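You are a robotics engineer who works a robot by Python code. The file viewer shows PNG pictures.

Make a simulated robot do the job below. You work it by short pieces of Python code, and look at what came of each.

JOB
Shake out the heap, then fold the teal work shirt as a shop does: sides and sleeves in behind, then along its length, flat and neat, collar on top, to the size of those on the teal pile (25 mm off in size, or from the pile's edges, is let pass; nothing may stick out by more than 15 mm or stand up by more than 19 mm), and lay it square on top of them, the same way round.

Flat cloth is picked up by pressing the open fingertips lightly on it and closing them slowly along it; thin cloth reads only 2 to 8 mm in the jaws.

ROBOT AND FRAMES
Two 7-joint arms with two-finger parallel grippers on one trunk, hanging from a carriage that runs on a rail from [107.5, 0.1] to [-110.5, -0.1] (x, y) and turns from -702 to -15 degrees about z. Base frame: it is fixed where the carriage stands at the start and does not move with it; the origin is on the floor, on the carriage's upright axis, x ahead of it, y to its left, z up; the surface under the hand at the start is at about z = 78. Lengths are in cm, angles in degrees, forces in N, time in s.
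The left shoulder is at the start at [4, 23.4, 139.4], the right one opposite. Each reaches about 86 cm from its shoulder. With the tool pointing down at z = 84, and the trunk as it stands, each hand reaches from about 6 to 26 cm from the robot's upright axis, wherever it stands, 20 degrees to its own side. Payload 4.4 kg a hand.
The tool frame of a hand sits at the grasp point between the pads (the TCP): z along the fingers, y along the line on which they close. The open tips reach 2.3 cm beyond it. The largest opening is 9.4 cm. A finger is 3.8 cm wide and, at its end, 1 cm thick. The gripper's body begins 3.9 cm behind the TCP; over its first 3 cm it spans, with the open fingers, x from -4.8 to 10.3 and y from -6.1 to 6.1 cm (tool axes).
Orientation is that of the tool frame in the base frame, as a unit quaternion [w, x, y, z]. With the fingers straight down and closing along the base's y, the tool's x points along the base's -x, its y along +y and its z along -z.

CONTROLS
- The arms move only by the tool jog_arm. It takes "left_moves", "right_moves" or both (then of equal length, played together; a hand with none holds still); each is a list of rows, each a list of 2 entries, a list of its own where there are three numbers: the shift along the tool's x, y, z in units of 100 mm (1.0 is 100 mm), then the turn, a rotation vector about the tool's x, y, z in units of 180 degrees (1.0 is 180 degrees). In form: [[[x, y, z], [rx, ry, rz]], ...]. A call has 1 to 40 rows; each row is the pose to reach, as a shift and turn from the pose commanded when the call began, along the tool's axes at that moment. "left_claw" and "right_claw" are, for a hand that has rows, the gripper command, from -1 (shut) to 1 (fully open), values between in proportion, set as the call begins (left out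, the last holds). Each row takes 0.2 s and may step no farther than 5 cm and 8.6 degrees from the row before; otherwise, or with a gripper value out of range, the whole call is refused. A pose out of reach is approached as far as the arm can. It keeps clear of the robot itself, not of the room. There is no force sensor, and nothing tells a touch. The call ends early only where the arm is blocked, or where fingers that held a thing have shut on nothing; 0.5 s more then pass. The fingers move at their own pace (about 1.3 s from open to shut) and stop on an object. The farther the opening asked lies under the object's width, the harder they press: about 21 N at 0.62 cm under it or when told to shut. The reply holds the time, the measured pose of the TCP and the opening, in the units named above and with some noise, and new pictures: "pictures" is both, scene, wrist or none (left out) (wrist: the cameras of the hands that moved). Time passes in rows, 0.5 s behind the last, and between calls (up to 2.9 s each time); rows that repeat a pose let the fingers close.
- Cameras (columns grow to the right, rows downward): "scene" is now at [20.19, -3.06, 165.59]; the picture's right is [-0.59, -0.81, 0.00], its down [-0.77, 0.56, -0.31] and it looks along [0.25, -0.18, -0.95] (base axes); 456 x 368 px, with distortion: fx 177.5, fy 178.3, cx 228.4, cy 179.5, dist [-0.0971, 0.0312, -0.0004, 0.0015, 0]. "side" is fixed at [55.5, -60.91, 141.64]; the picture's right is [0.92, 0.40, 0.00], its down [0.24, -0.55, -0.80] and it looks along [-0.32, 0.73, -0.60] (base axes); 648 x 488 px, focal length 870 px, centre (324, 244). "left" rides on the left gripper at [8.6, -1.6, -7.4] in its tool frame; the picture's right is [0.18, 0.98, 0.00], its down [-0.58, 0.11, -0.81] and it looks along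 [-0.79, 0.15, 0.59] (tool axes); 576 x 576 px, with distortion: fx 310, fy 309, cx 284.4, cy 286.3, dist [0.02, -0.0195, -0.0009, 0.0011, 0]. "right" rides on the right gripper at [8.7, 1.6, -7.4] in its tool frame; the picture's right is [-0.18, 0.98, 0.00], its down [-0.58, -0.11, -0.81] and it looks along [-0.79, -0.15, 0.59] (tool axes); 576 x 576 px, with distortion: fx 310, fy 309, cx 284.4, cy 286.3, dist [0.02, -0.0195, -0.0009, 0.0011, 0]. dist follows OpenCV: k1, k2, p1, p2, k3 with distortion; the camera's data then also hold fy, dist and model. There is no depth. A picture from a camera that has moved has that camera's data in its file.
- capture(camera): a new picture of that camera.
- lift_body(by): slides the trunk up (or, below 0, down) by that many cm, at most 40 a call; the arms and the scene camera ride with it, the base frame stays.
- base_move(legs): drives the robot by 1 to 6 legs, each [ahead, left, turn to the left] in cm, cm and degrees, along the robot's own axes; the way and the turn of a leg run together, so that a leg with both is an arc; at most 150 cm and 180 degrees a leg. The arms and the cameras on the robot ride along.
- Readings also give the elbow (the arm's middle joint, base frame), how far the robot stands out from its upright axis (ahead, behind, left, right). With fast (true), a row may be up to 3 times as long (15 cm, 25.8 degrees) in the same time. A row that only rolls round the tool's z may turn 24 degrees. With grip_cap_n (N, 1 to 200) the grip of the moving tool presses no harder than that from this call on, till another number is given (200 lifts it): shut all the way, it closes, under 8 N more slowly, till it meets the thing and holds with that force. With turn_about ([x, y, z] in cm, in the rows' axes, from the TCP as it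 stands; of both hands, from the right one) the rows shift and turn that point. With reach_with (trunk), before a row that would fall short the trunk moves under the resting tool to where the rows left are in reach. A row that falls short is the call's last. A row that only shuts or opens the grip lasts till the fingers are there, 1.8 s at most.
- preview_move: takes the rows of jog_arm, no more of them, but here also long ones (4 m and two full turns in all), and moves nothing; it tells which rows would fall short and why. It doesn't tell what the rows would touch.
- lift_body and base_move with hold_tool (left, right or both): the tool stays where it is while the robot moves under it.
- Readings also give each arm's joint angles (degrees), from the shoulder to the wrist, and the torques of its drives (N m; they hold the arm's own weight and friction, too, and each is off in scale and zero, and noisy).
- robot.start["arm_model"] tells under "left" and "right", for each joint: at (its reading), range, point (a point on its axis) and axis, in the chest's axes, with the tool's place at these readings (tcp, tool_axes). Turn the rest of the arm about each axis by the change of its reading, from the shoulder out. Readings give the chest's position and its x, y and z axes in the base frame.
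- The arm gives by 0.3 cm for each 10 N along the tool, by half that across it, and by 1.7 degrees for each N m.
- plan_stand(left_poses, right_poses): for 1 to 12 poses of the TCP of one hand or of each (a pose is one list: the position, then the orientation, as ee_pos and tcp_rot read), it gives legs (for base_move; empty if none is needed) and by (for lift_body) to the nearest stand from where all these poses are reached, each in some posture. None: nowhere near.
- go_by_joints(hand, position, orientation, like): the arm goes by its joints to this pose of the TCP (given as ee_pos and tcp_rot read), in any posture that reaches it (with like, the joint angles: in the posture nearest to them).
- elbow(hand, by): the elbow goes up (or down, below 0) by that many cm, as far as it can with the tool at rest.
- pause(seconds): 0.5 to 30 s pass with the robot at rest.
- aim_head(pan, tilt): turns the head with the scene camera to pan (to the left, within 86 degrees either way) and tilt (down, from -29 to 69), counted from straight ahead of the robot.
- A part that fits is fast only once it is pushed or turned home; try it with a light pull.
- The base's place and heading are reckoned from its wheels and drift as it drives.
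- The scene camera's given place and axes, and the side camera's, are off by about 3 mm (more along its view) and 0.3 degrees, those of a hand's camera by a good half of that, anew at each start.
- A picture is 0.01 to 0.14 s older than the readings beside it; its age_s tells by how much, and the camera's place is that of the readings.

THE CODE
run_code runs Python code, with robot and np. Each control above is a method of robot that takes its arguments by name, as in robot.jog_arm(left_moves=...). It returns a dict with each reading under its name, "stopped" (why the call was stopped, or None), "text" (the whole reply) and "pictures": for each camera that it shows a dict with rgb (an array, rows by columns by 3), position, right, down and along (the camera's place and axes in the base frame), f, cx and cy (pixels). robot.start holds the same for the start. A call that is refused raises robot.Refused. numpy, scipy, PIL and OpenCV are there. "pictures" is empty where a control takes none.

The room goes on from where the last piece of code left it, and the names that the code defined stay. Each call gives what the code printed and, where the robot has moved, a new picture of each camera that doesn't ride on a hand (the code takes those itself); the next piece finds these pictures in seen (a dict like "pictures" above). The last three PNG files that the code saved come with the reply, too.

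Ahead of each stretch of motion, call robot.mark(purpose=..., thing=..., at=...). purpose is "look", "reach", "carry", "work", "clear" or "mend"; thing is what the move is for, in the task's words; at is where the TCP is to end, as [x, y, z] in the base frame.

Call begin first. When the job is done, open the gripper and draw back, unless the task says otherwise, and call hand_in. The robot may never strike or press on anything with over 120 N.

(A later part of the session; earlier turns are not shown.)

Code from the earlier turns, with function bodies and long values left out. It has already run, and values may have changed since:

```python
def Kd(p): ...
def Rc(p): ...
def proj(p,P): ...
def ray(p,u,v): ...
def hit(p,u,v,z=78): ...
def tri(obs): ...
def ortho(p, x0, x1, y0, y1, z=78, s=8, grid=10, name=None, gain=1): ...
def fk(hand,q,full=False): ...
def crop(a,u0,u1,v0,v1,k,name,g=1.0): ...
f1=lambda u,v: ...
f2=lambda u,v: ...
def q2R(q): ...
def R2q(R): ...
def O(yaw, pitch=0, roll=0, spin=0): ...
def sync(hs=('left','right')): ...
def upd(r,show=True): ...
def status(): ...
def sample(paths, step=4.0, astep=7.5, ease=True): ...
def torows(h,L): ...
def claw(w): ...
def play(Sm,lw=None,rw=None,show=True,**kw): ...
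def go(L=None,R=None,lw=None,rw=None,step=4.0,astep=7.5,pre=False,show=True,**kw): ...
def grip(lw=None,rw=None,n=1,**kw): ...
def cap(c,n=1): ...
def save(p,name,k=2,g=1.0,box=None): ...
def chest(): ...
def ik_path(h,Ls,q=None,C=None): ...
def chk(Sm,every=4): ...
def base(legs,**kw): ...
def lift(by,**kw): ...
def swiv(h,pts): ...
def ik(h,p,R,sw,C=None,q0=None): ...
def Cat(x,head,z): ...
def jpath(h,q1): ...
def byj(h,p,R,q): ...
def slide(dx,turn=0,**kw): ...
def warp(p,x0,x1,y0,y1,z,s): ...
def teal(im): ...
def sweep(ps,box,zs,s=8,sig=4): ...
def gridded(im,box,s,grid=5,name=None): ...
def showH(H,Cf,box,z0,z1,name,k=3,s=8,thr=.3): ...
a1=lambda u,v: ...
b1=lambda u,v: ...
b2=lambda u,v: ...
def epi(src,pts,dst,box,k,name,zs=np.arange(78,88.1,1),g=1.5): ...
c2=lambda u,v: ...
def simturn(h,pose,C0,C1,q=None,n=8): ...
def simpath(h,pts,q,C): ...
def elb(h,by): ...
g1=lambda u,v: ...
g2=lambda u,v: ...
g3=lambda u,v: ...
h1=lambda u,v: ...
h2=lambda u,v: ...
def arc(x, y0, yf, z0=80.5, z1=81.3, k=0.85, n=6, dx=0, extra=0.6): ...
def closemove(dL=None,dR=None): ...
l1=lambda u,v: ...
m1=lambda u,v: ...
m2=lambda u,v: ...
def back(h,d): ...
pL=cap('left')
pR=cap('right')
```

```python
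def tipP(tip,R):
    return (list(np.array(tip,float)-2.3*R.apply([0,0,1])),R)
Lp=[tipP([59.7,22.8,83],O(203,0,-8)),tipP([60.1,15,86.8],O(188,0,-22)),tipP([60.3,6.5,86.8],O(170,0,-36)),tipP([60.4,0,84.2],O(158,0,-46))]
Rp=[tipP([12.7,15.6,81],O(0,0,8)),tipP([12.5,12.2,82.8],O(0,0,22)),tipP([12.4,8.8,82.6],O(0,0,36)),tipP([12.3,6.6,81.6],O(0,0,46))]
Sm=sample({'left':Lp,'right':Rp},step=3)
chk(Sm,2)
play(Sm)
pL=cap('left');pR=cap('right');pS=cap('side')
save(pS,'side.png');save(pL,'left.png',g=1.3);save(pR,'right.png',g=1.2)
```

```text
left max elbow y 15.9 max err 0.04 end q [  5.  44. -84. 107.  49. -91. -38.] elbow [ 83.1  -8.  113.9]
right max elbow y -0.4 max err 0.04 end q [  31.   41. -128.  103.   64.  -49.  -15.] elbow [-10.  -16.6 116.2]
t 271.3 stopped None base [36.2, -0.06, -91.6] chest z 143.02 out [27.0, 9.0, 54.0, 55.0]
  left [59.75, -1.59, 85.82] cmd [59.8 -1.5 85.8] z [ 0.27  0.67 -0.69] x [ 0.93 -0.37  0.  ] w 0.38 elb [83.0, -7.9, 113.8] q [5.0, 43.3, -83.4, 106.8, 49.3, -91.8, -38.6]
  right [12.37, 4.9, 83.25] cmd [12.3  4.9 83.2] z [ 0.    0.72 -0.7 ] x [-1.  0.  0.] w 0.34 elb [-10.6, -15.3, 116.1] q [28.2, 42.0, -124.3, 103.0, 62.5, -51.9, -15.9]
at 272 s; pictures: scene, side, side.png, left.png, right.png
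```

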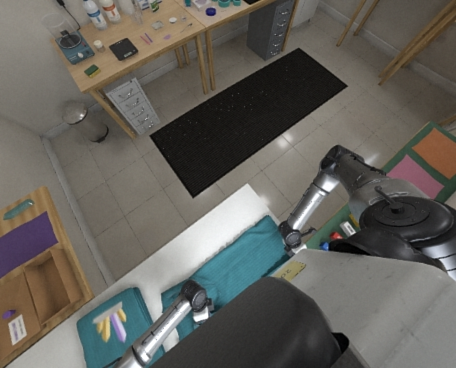

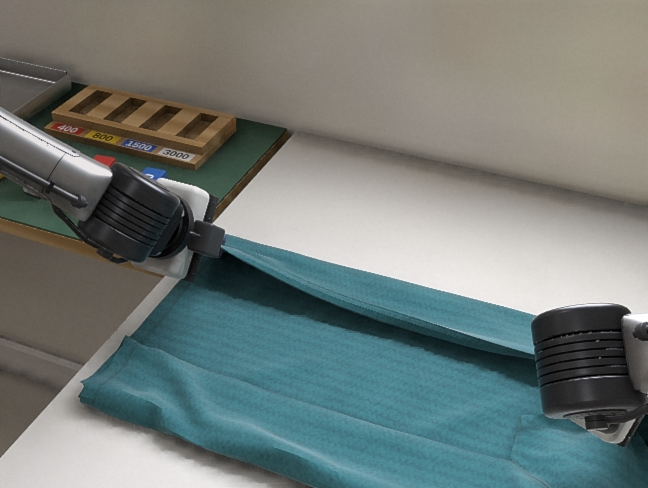

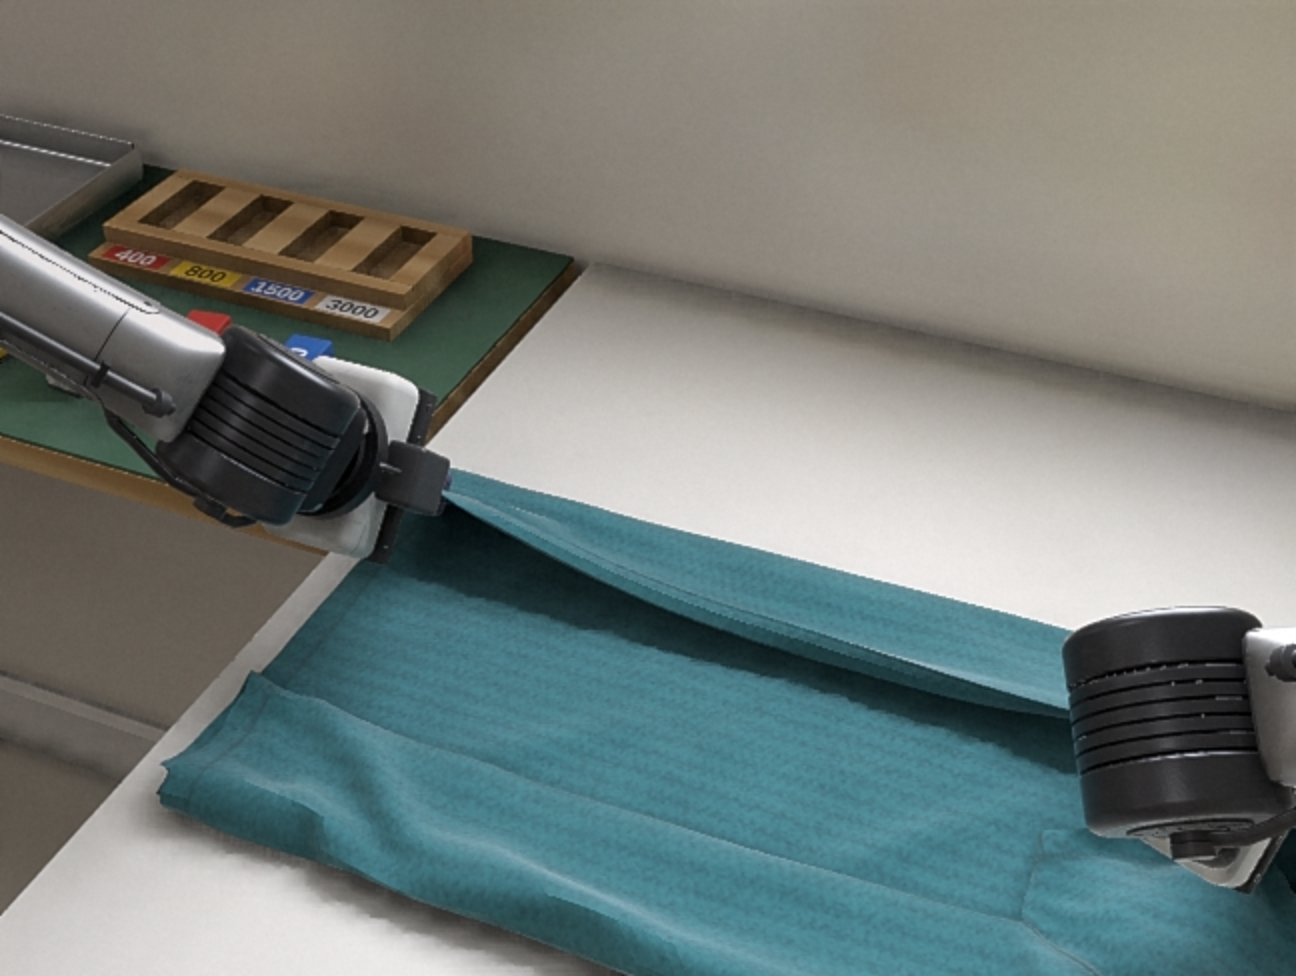

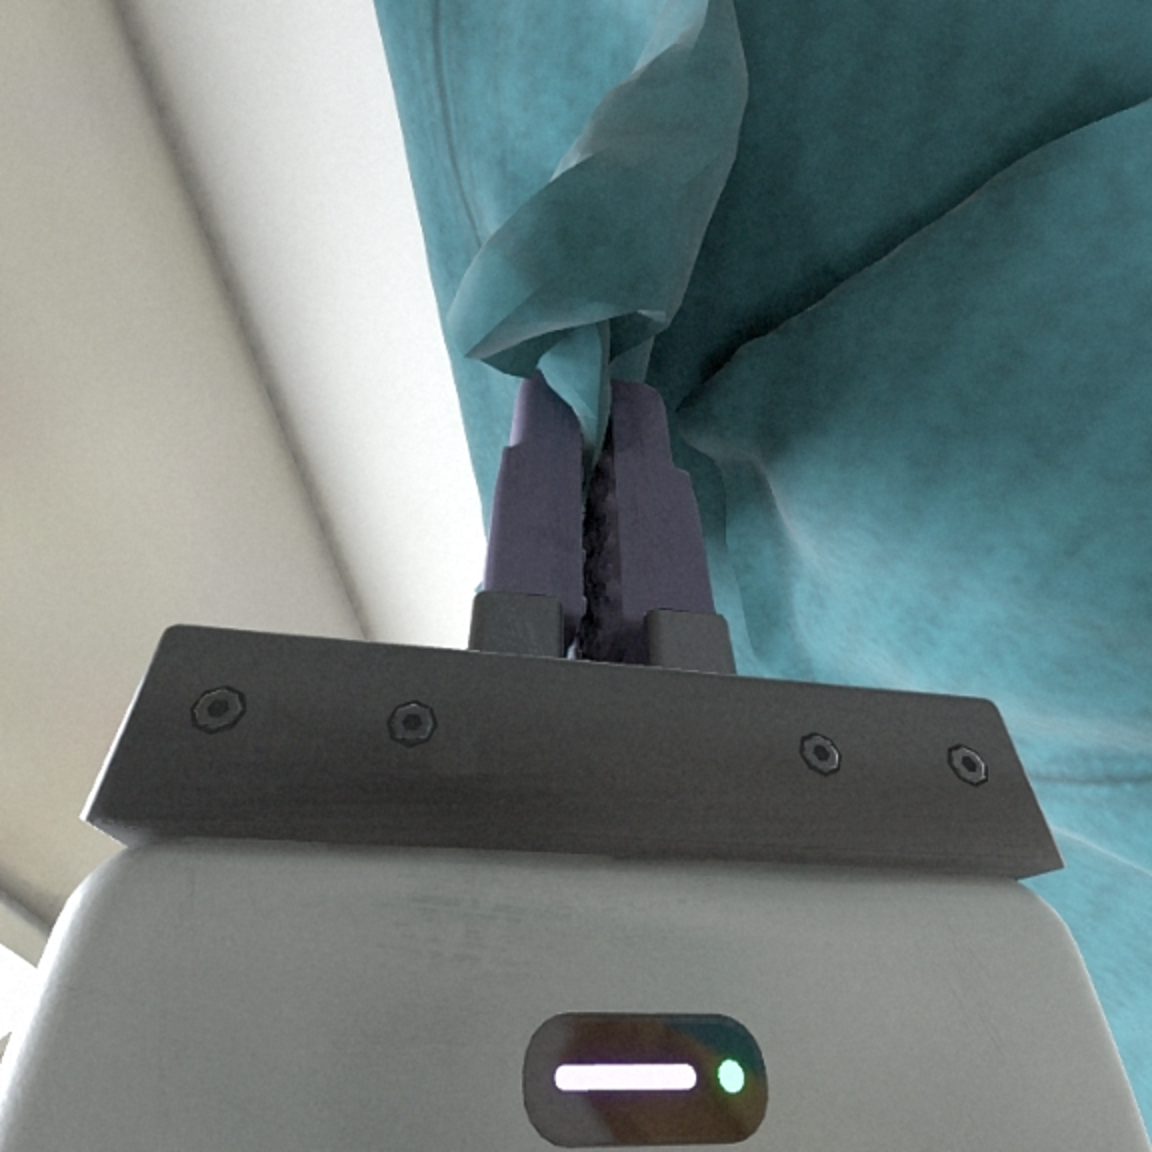

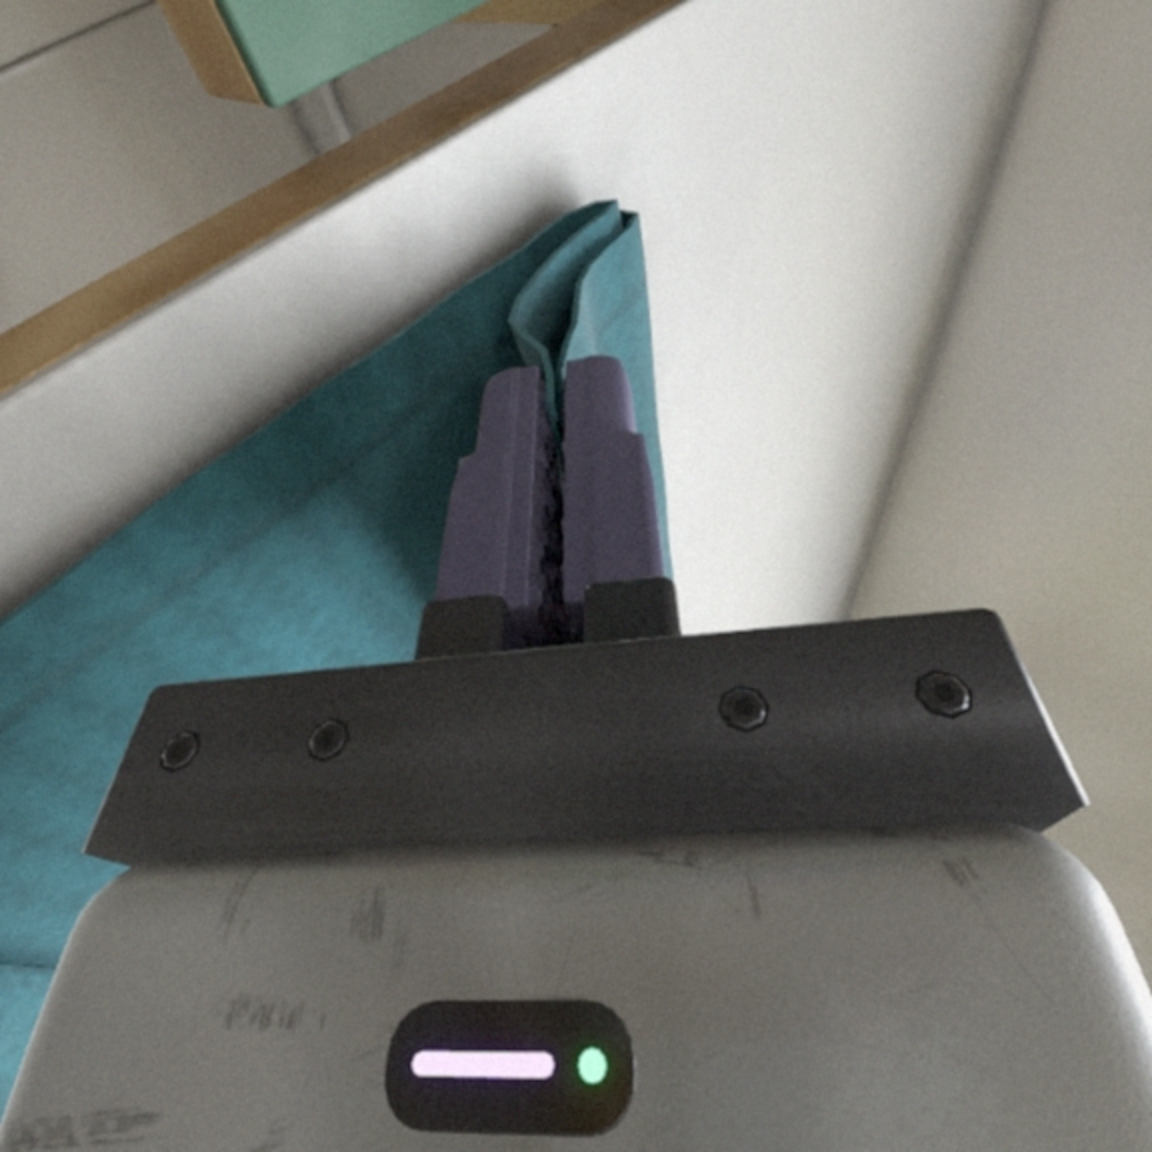

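```python
for z in (79,80):
    print(z,'side',[np.round(hit(pS,u/2,v/2,z),1).tolist() for u,v in [(460,470),(700,532),(900,585),(1060,628)]])
    print(z,'right',[np.round(hit(pR,u/2,v/2,z),1).tolist() for u,v in [(615,200),(638,215),(655,400),(672,570)]])
    print(z,'left',[np.round(hit(pL,u/2,v/2,z),1).tolist() for u,v in [(375,0),(410,200),(445,340),(485,530)]])
print(pL['position'],pR['position'],pS['position'])
```

```text
79 side [[11.4, 12.3, 79.0], [27.0, 12.5, 79.0], [39.0, 12.5, 79.0], [48.0, 12.5, 79.0]]
79 right [[10.3, 11.4, 79.0], [10.9, 12.1, 79.0], [16.4, 12.1, 79.0], [25.4, 12.2, 79.0]]
79 left [[68.7, 12.3, 79.0], [63.7, 12.6, 79.0], [59.1, 12.2, 79.0], [50.4, 12.0, 79.0]]
80 side [[12.1, 11.1, 80.0], [27.5, 11.3, 80.0], [39.3, 11.4, 80.0], [48.1, 11.3, 80.0]]
80 right [[9.7, 10.4, 80.0], [10.3, 11.1, 80.0], [15.2, 11.1, 80.0], [23.4, 11.1, 80.0]]
80 left [[68.5, 10.7, 80.0], [63.9, 11.0, 80.0], [59.6, 10.6, 80.0], [51.6, 10.4, 80.0]]
[66.19 -8.82 92.16] [ 3.85  0.74 89.63] [ 55.5  -60.91 141.64]
at 272 s; pictures: none, as the robot has not moved
```

```python
Lp=[tipP([60.3,-2.6,82.6],O(155,0,-50)),tipP([60.3,-4.2,81.4],O(153,0,-52))]
Rp=[tipP([12.2,5.3,80.9],O(0,0,49)),tipP([12.2,4.4,80.4],O(0,0,50))]
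Sm=sample({'left':Lp,'right':Rp},step=2)
chk(Sm,2)
play(Sm)
pL=cap('left');pR=cap('right');pS=cap('side')
save(pS,'side.png');save(pL,'left.png',g=1.3);save(pR,'right.png',g=1.2)
```

```text
left max elbow y -8.4 max err 0.03 end q [ 10.  37. -84.  95.  54. -97. -47.] elbow [ 79.5 -10.9 111.8]
right max elbow y -15.5 max err 0.03 end q [  30.   40. -123.   97.   74.  -53.  -25.] elbow [ -9.5 -16.6 115.8]
t 274.8 stopped None base [36.2, -0.06, -91.6] chest z 143.02 out [27.0, 9.0, 51.0, 54.0]
  left [59.48, -5.82, 82.9] cmd [59.5 -5.8 82.8] z [ 0.36  0.7  -0.62] x [ 0.89 -0.45  0.  ] w 0.38 elb [79.6, -10.8, 111.8] q [10.1, 37.0, -83.8, 94.9, 54.0, -96.9, -47.3]
  right [12.27, 2.62, 81.91] cmd [12.2  2.6 81.9] z [ 0.    0.76 -0.65] x [-1.  0. -0.] w 0.34 elb [-9.6, -16.4, 115.8] q [29.6, 40.1, -123.0, 97.3, 73.4, -53.0, -25.4]
at 275 s; pictures: scene, side, side.png, left.png, right.png
```

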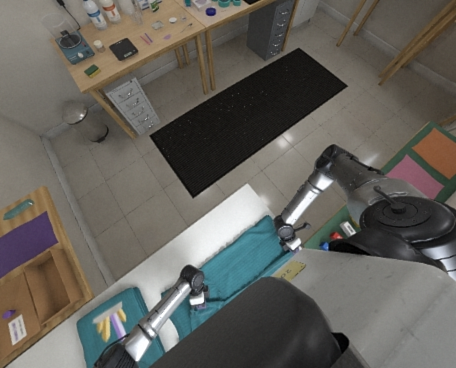

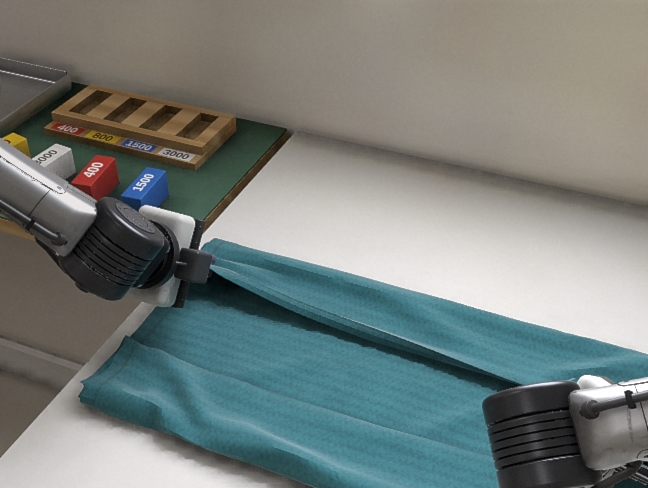

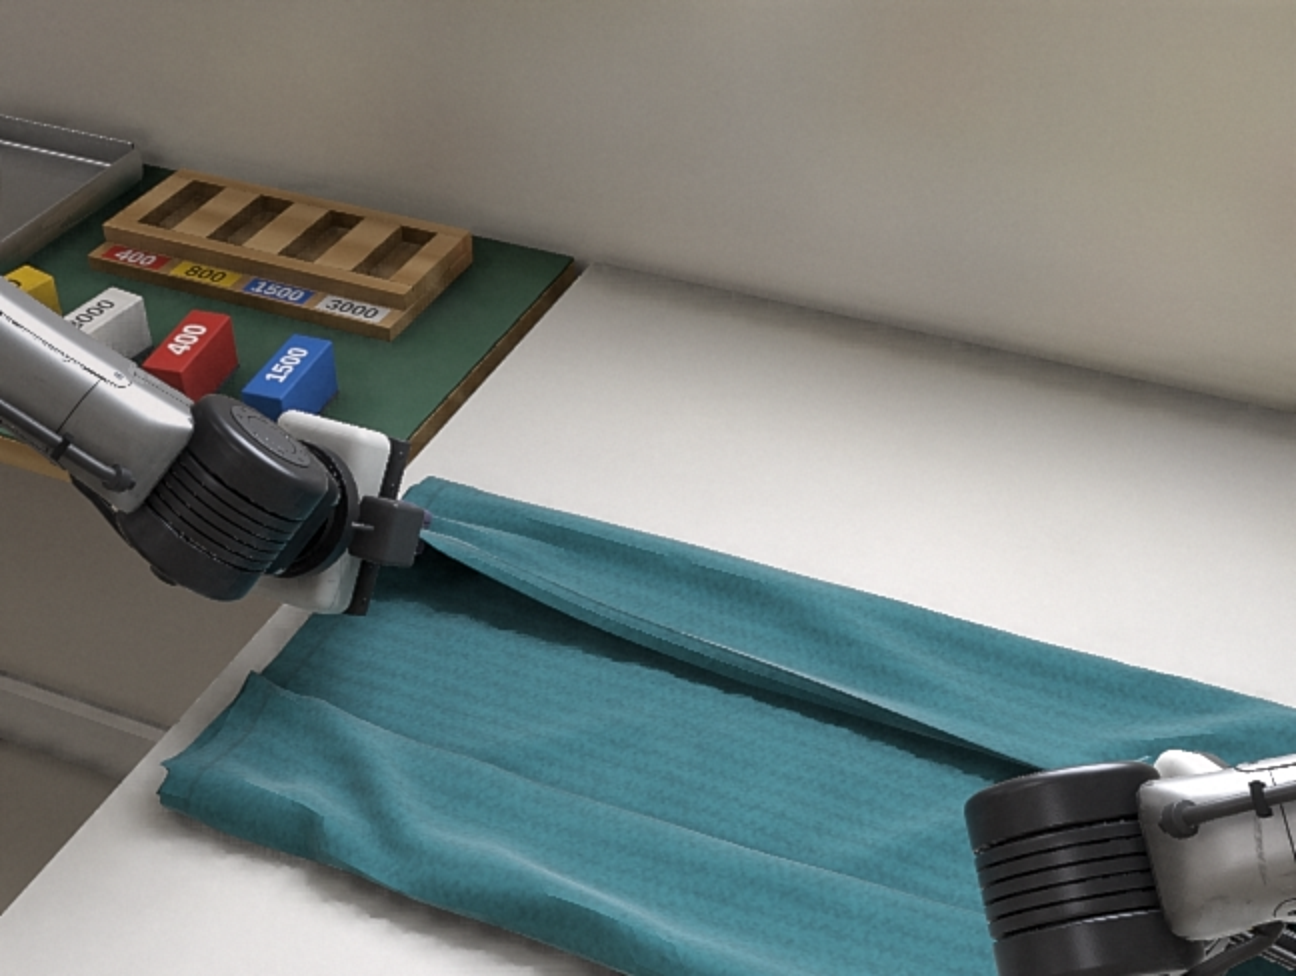

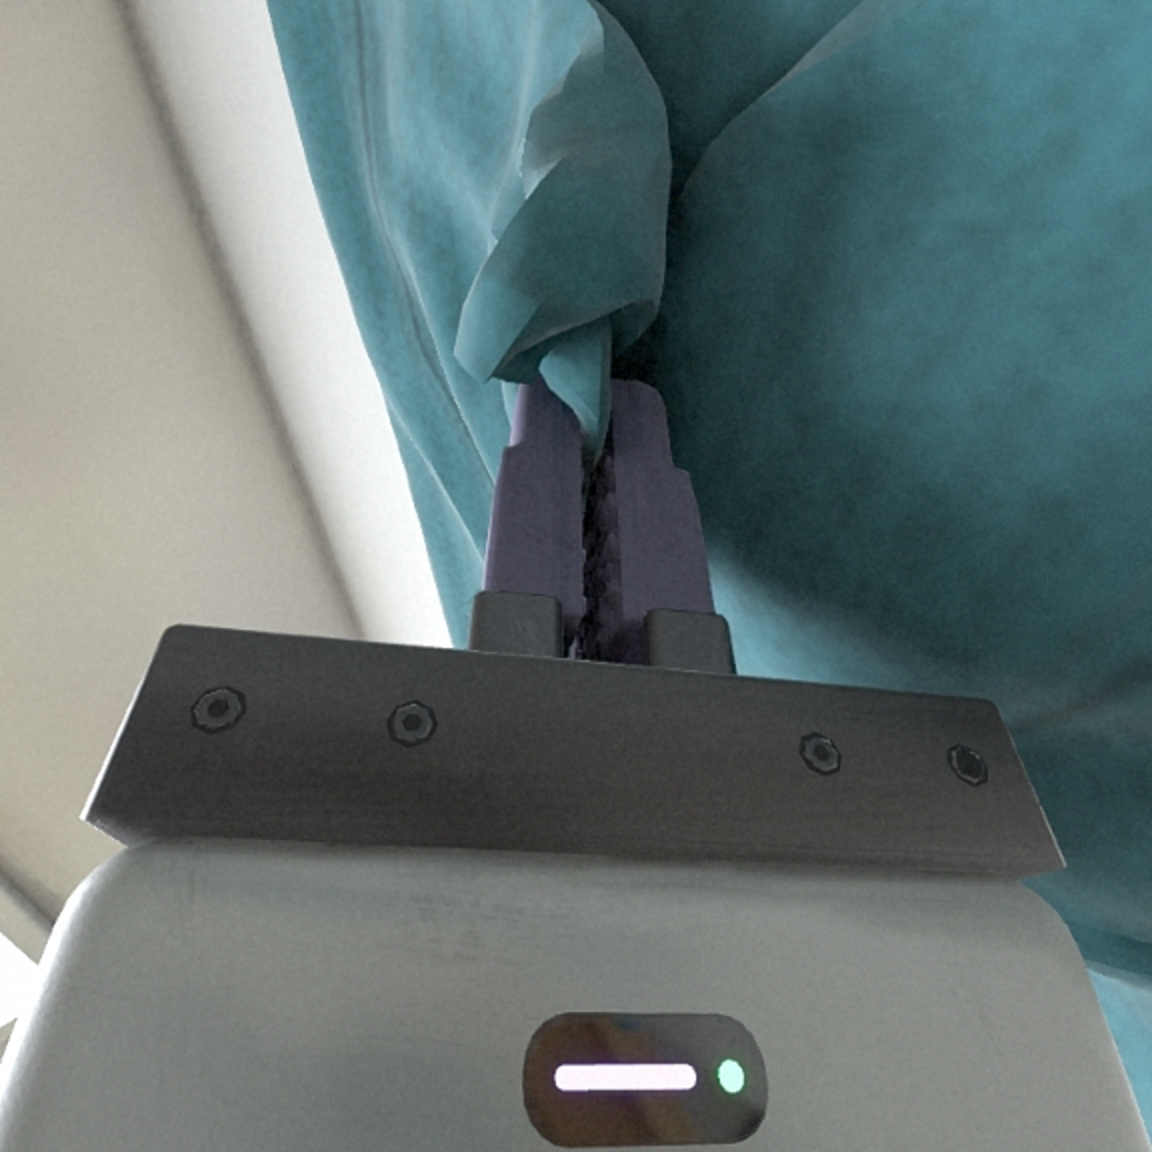

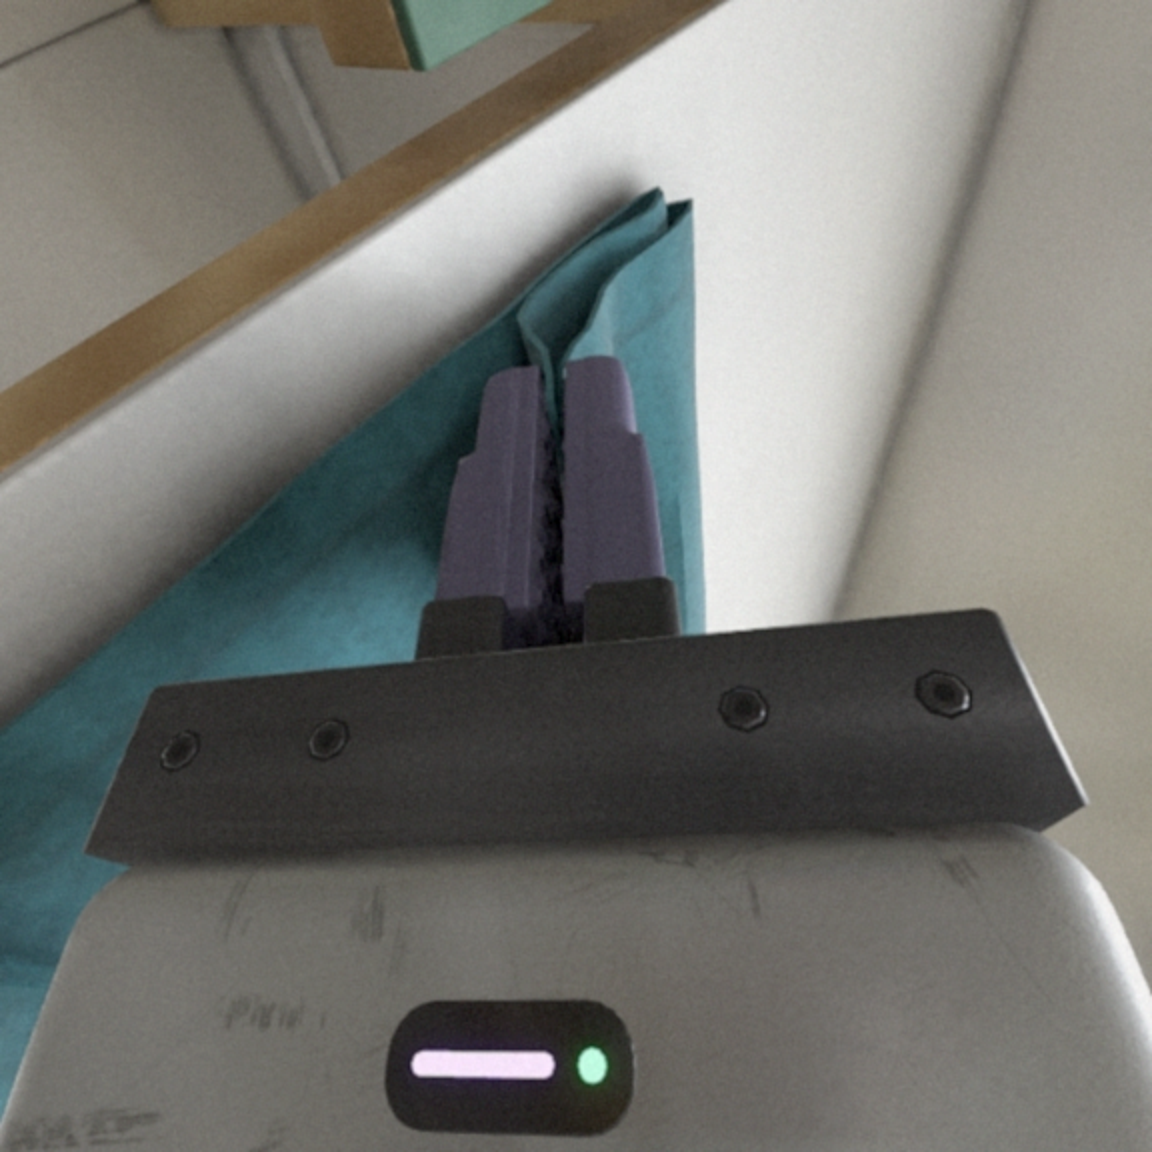

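```python
for z in (79,79.5,80):
    print(z,'side',[np.round(hit(pS,u/2,v/2,z),1).tolist() for u,v in [(435,477),(700,540),(900,600),(1100,657),(1290,708)]])
    print(z,'right',[np.round(hit(pR,u/2,v/2,z),1).tolist() for u,v in [(658,187),(692,200),(695,400),(706,620)]])
    print(z,'left',[np.round(hit(pL,u/2,v/2,z),1).tolist() for u,v in [(268,0),(318,200),(385,400),(450,640)]])
print(tri([(pS,435/2,477/2),(pR,692/2,200/2)]))
```

```text
79 side [[10.4, 11.1, 79.0], [27.3, 11.8, 79.0], [39.4, 11.3, 79.0], [50.4, 11.1, 79.0], [60.2, 11.1, 79.0]]
79 right [[9.9, 9.8, 79.0], [10.8, 11.1, 79.0], [16.6, 11.0, 79.0], [30.5, 11.5, 79.0]]
79 left [[70.9, 12.6, 79.0], [65.2, 13.0, 79.0], [57.8, 11.7, 79.0], [44.6, 11.8, 79.0]]
79.5 side [[10.8, 10.5, 79.5], [27.5, 11.2, 79.5], [39.5, 10.7, 79.5], [50.5, 10.5, 79.5], [60.1, 10.5, 79.5]]
79.5 right [[9.6, 9.1, 79.5], [10.4, 10.4, 79.5], [15.9, 10.3, 79.5], [29.0, 10.8, 79.5]]
79.5 left [[70.6, 11.2, 79.5], [65.2, 11.6, 79.5], [58.2, 10.4, 79.5], [45.7, 10.5, 79.5]]
80 side [[11.1, 9.9, 80.0], [27.8, 10.7, 80.0], [39.6, 10.1, 80.0], [50.5, 9.9, 80.0], [60.1, 9.9, 80.0]]
80 right [[9.2, 8.5, 80.0], [10.0, 9.6, 80.0], [15.2, 9.6, 80.0], [27.5, 10.0, 80.0]]
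80 left [[70.3, 9.8, 80.0], [65.2, 10.2, 80.0], [58.6, 9.1, 80.0], [46.7, 9.2, 80.0]]
(array([10.58038545, 10.78710534, 79.23295056]), [0.02444339012839459, 0.02444339012840678])
at 275 s; pictures: none, as the robot has not moved
```

```python
go(L=[tipP([59.9,-5.6,81.5],O(146,0,-56))],step=2)
robot.mark(purpose='clear',thing='left side and sleeve of the teal work shirt',at=[57,-9,86])
grip(1.8,1.8)
pL=cap('left');save(pL,'left0.png',g=1.3)
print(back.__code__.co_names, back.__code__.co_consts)
print(back('left',4),back('right',4))
```

```text
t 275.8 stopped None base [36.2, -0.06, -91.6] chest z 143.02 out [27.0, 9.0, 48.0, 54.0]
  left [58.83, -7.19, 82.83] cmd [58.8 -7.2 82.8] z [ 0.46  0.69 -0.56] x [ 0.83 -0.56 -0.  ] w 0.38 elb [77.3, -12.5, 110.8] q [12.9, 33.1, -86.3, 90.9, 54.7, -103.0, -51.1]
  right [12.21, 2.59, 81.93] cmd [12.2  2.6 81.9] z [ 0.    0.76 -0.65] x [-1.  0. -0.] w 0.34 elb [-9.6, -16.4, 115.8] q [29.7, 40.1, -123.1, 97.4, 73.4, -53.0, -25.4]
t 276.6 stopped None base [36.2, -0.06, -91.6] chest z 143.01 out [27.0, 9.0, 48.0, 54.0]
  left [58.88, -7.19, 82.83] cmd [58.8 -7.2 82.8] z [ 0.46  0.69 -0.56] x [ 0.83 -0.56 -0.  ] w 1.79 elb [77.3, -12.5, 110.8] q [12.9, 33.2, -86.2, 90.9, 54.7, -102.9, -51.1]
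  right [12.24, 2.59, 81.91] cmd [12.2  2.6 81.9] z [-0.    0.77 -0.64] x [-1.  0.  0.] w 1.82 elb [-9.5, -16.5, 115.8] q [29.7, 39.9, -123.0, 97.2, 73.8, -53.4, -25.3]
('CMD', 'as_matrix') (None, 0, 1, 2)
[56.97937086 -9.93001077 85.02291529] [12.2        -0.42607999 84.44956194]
at 277 s; pictures: scene, side, left0.png
```

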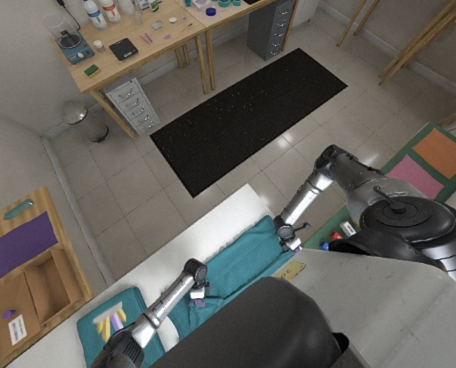

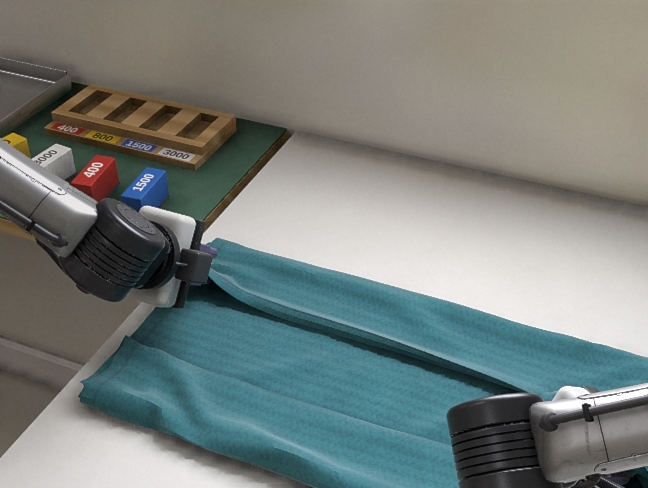

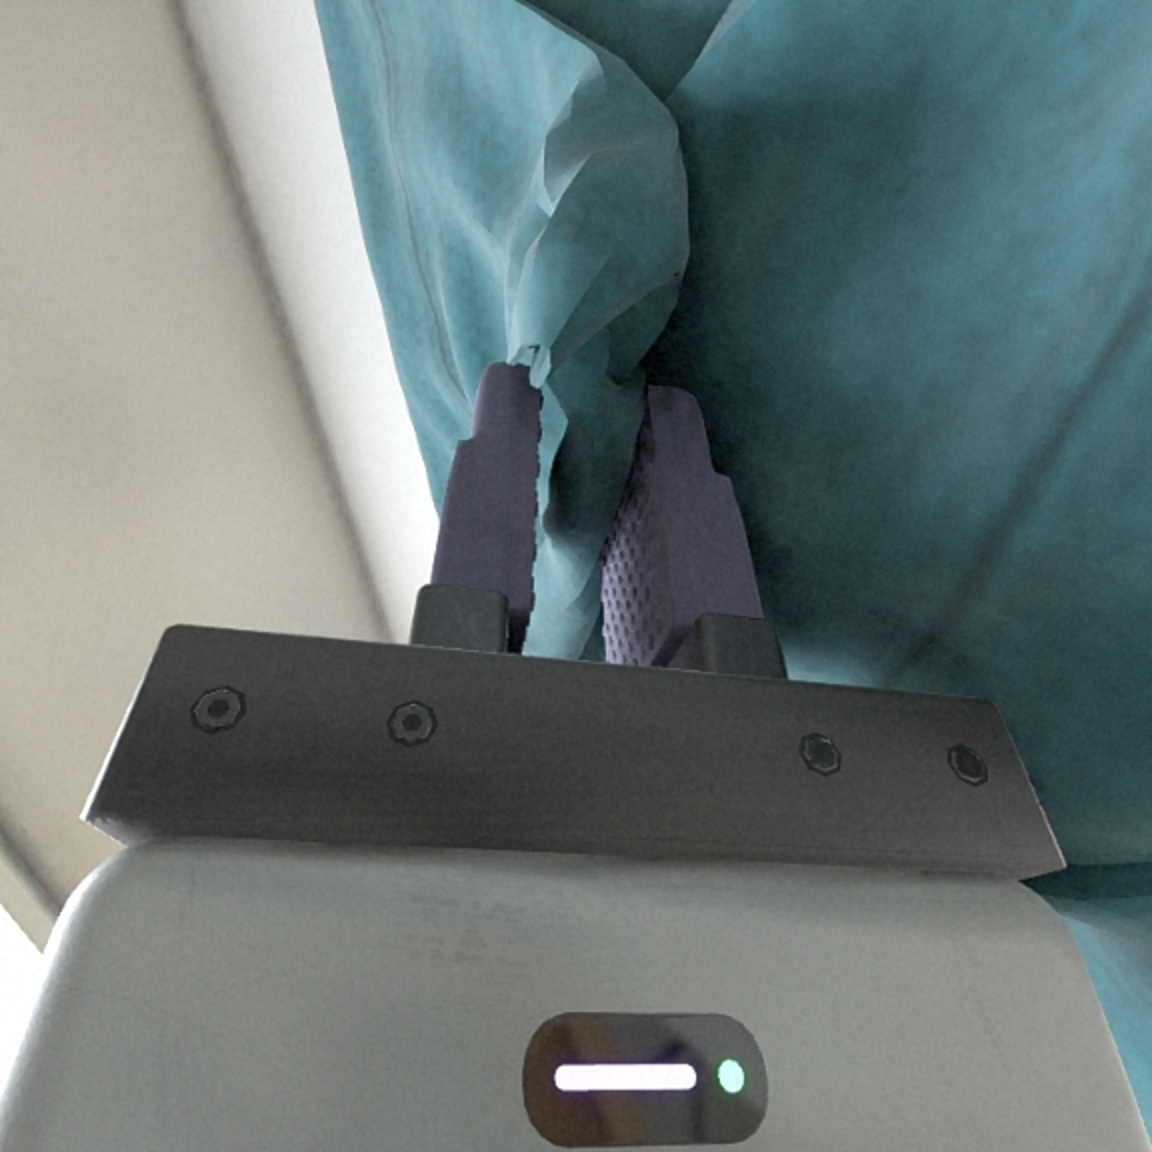

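```python
pl=back('left',1.3); d=np.array([-0.56,-0.83,0])
Lp=[(pl,None),(pl+3.5*d+[0,0,0.3],None),(pl+5*d+[0,0,3.5],O(150,0,-45)),([60,-6,97],O(175,0,-12))]
pr=back('right',2)
Rp=[(pr,None),(back('right',4),None),(back('right',6)+[0,0,1],O(0,0,42)),([11,-2,93],O(0,0,10))]
Sm=sample({'left':Lp,'right':Rp},step=3); chk(Sm,2); play(Sm)
pL=cap('left');pR=cap('right');pS=cap('side');pC=cap('scene')
save(pS,'side.png');save(pL,'left.png',g=1.2)
ortho(pC,0,120,-40,40,z=79.5,s=8,grid=10,name='o_scene.png')
```

```text
left max elbow y -5.5 max err 0.01 end q [ -1.  61. -79. 139.  21. -82. -13.] elbow [ 90.8  -5.5 122.1]
right max elbow y -12.6 max err 0.04 end q [  30.   57. -123.  133.   12.  -68.   12.] elbow [-17.6 -12.6 122.9]
t 279.8 stopped None base [36.2, -0.06, -91.6] chest z 143.04 out [27.0, 9.0, 62.0, 61.0]
  left [60.0, -6.09, 97.11] cmd [60. -6. 97.] z [ 0.02  0.21 -0.98] x [ 1.   -0.08 -0.  ] w 1.79 elb [90.9, -6.6, 122.3] q [2.5, 61.1, -82.1, 139.4, 21.7, -81.0, -11.4]
  right [11.03, -2.08, 93.09] cmd [11. -2. 93.] z [-0.    0.17 -0.98] x [-1.  0.  0.] w 1.82 elb [-17.6, -12.5, 122.8] q [30.2, 57.4, -122.8, 132.8, 12.2, -68.5, 11.6]
at 280 s; pictures: scene, side, side.png, left.png, o_scene.png
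```

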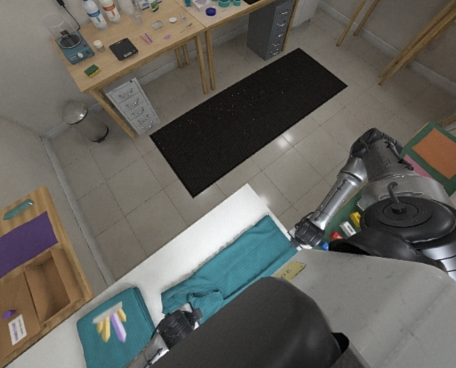

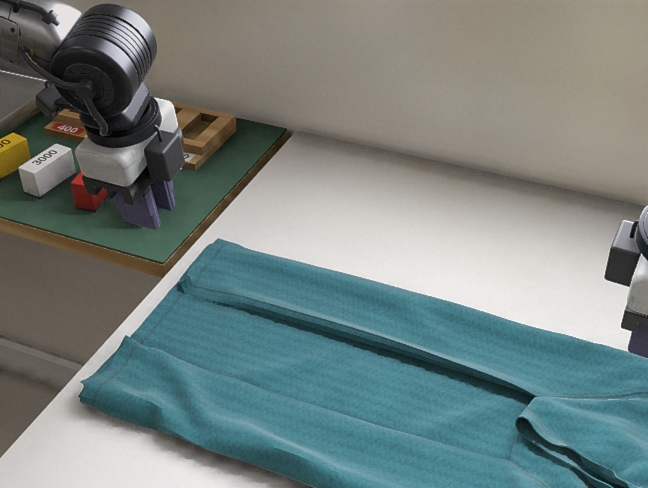

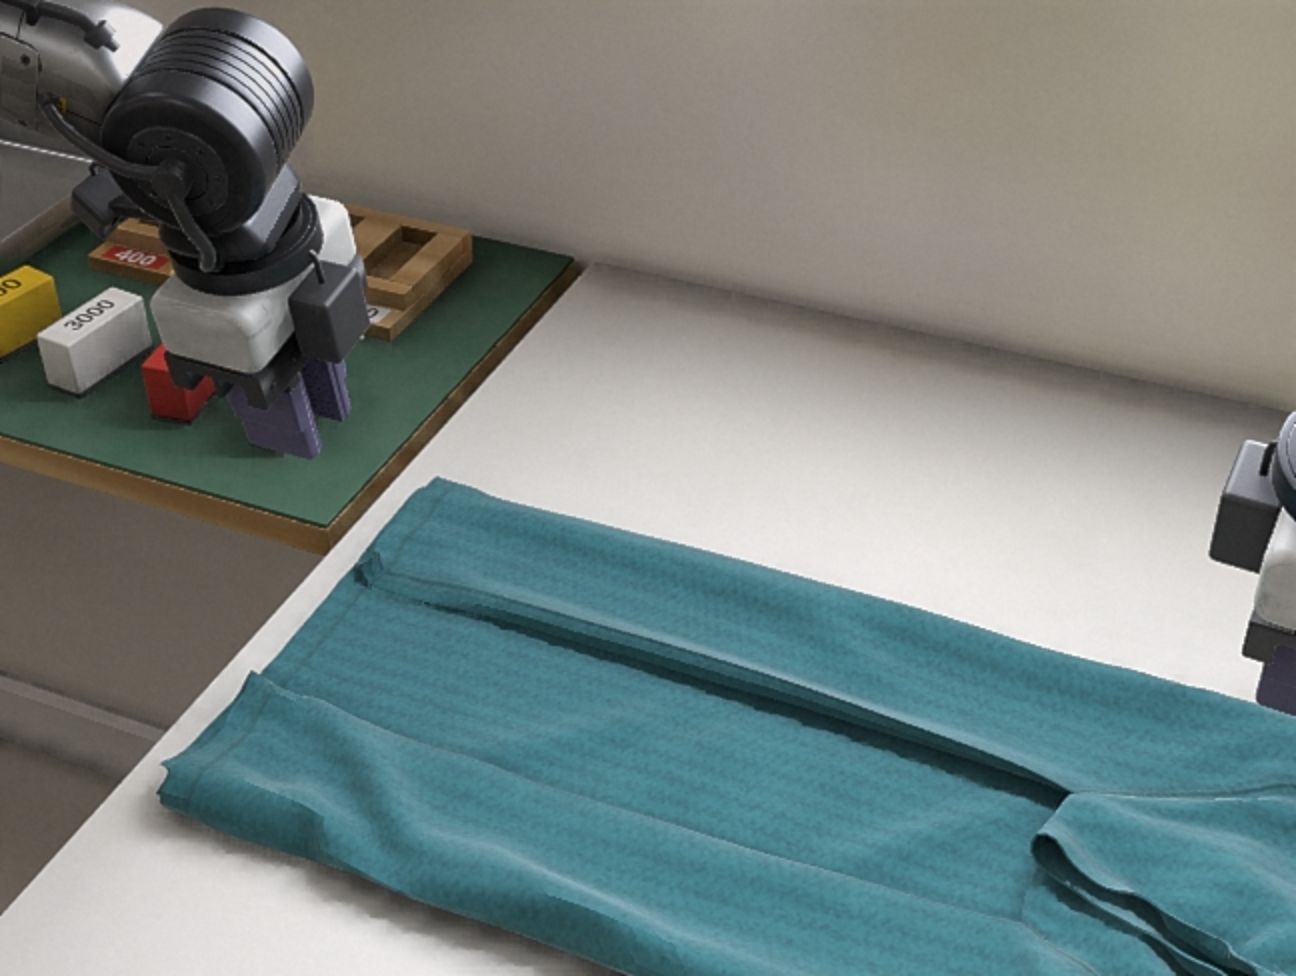

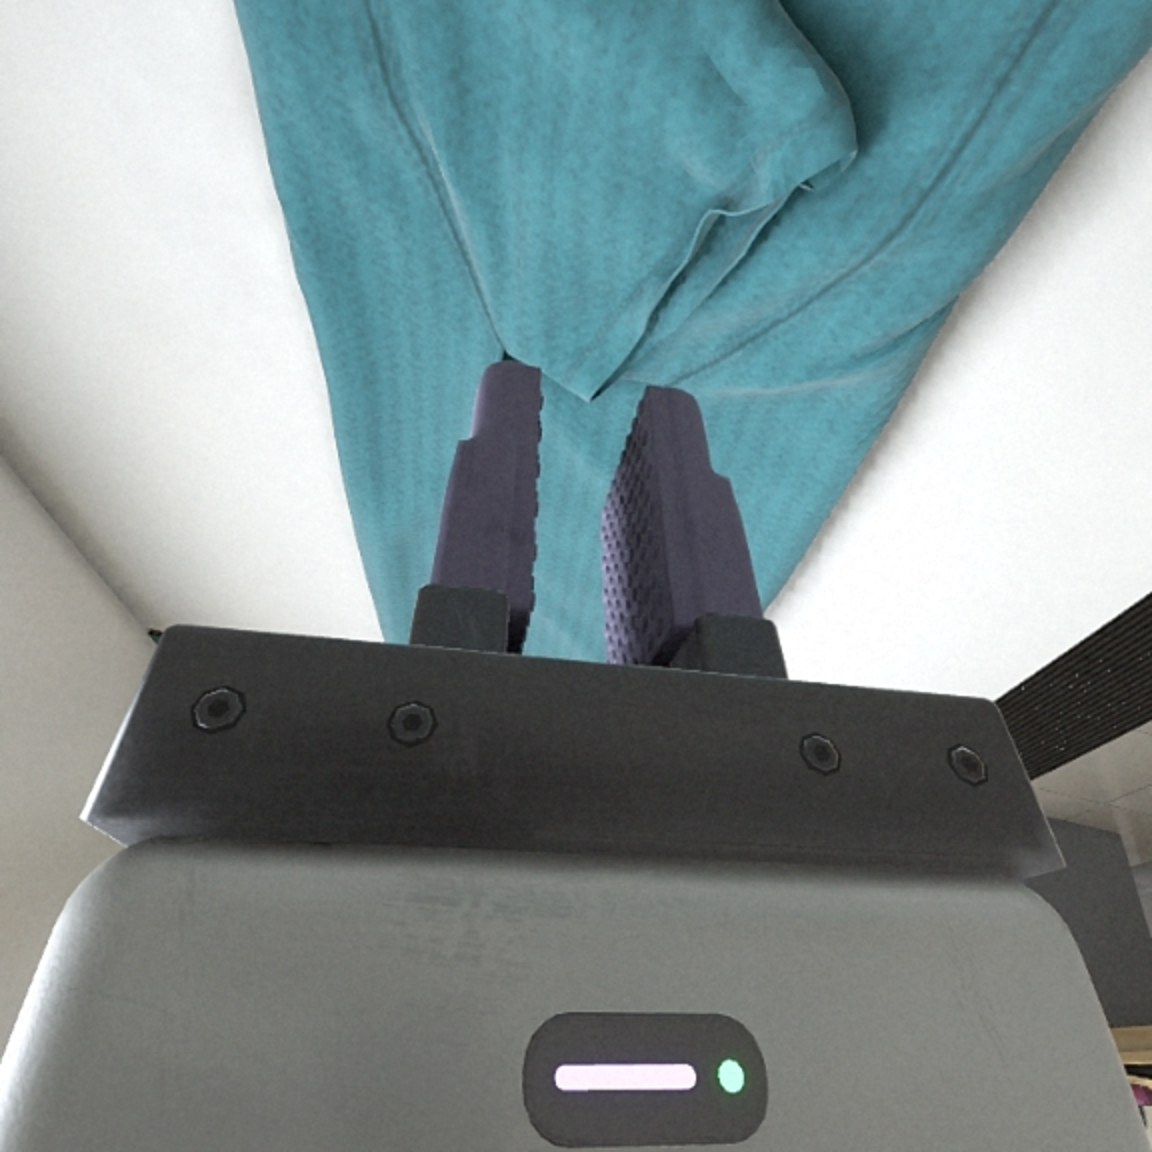

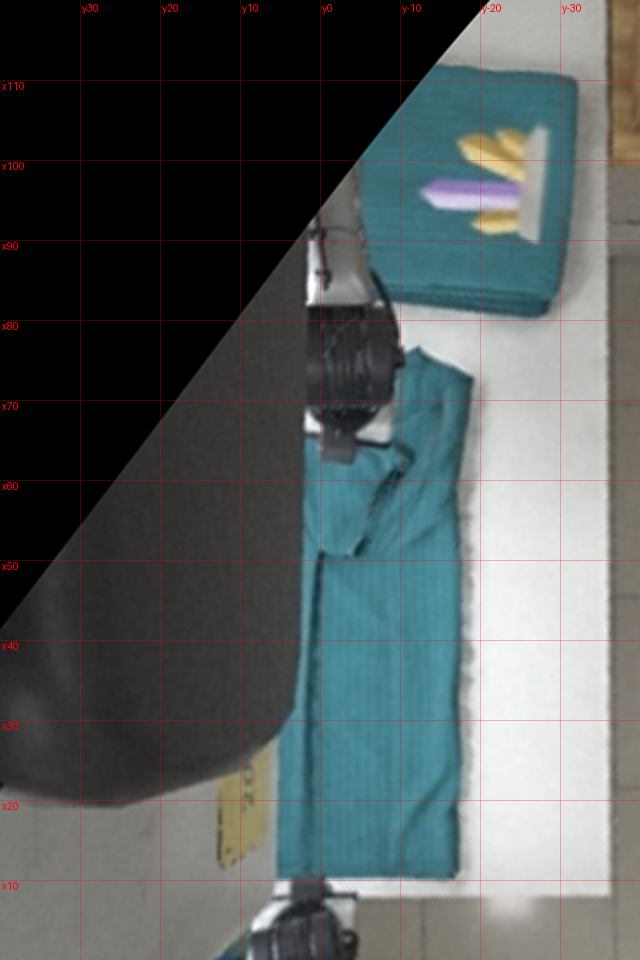

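```python
ortho(pS,0,70,-30,25,z=79.3,s=14,grid=5,name='o_side.png')
ortho(pL,30,80,-30,25,z=79.5,s=14,grid=5,name='o_left.png')
ortho(pR,0,50,-30,25,z=79.2,s=14,grid=5,name='o_right.png')
print(tri([(pS,1035/2,842/2),(pL,592/2,400/2)]), tri([(pS,1072/2,793/2),(pL,505/2,352/2)]))
```

```text
(array([50.53783225, -4.6849239 , 80.69122426]), [0.16117265960336383, 0.16117265960336627]) (array([51.39940848, -0.17703935, 79.77843059]), [0.21399637406091981, 0.21399637406091354])
at 280 s; pictures: o_side.png, o_left.png, o_right.png
```

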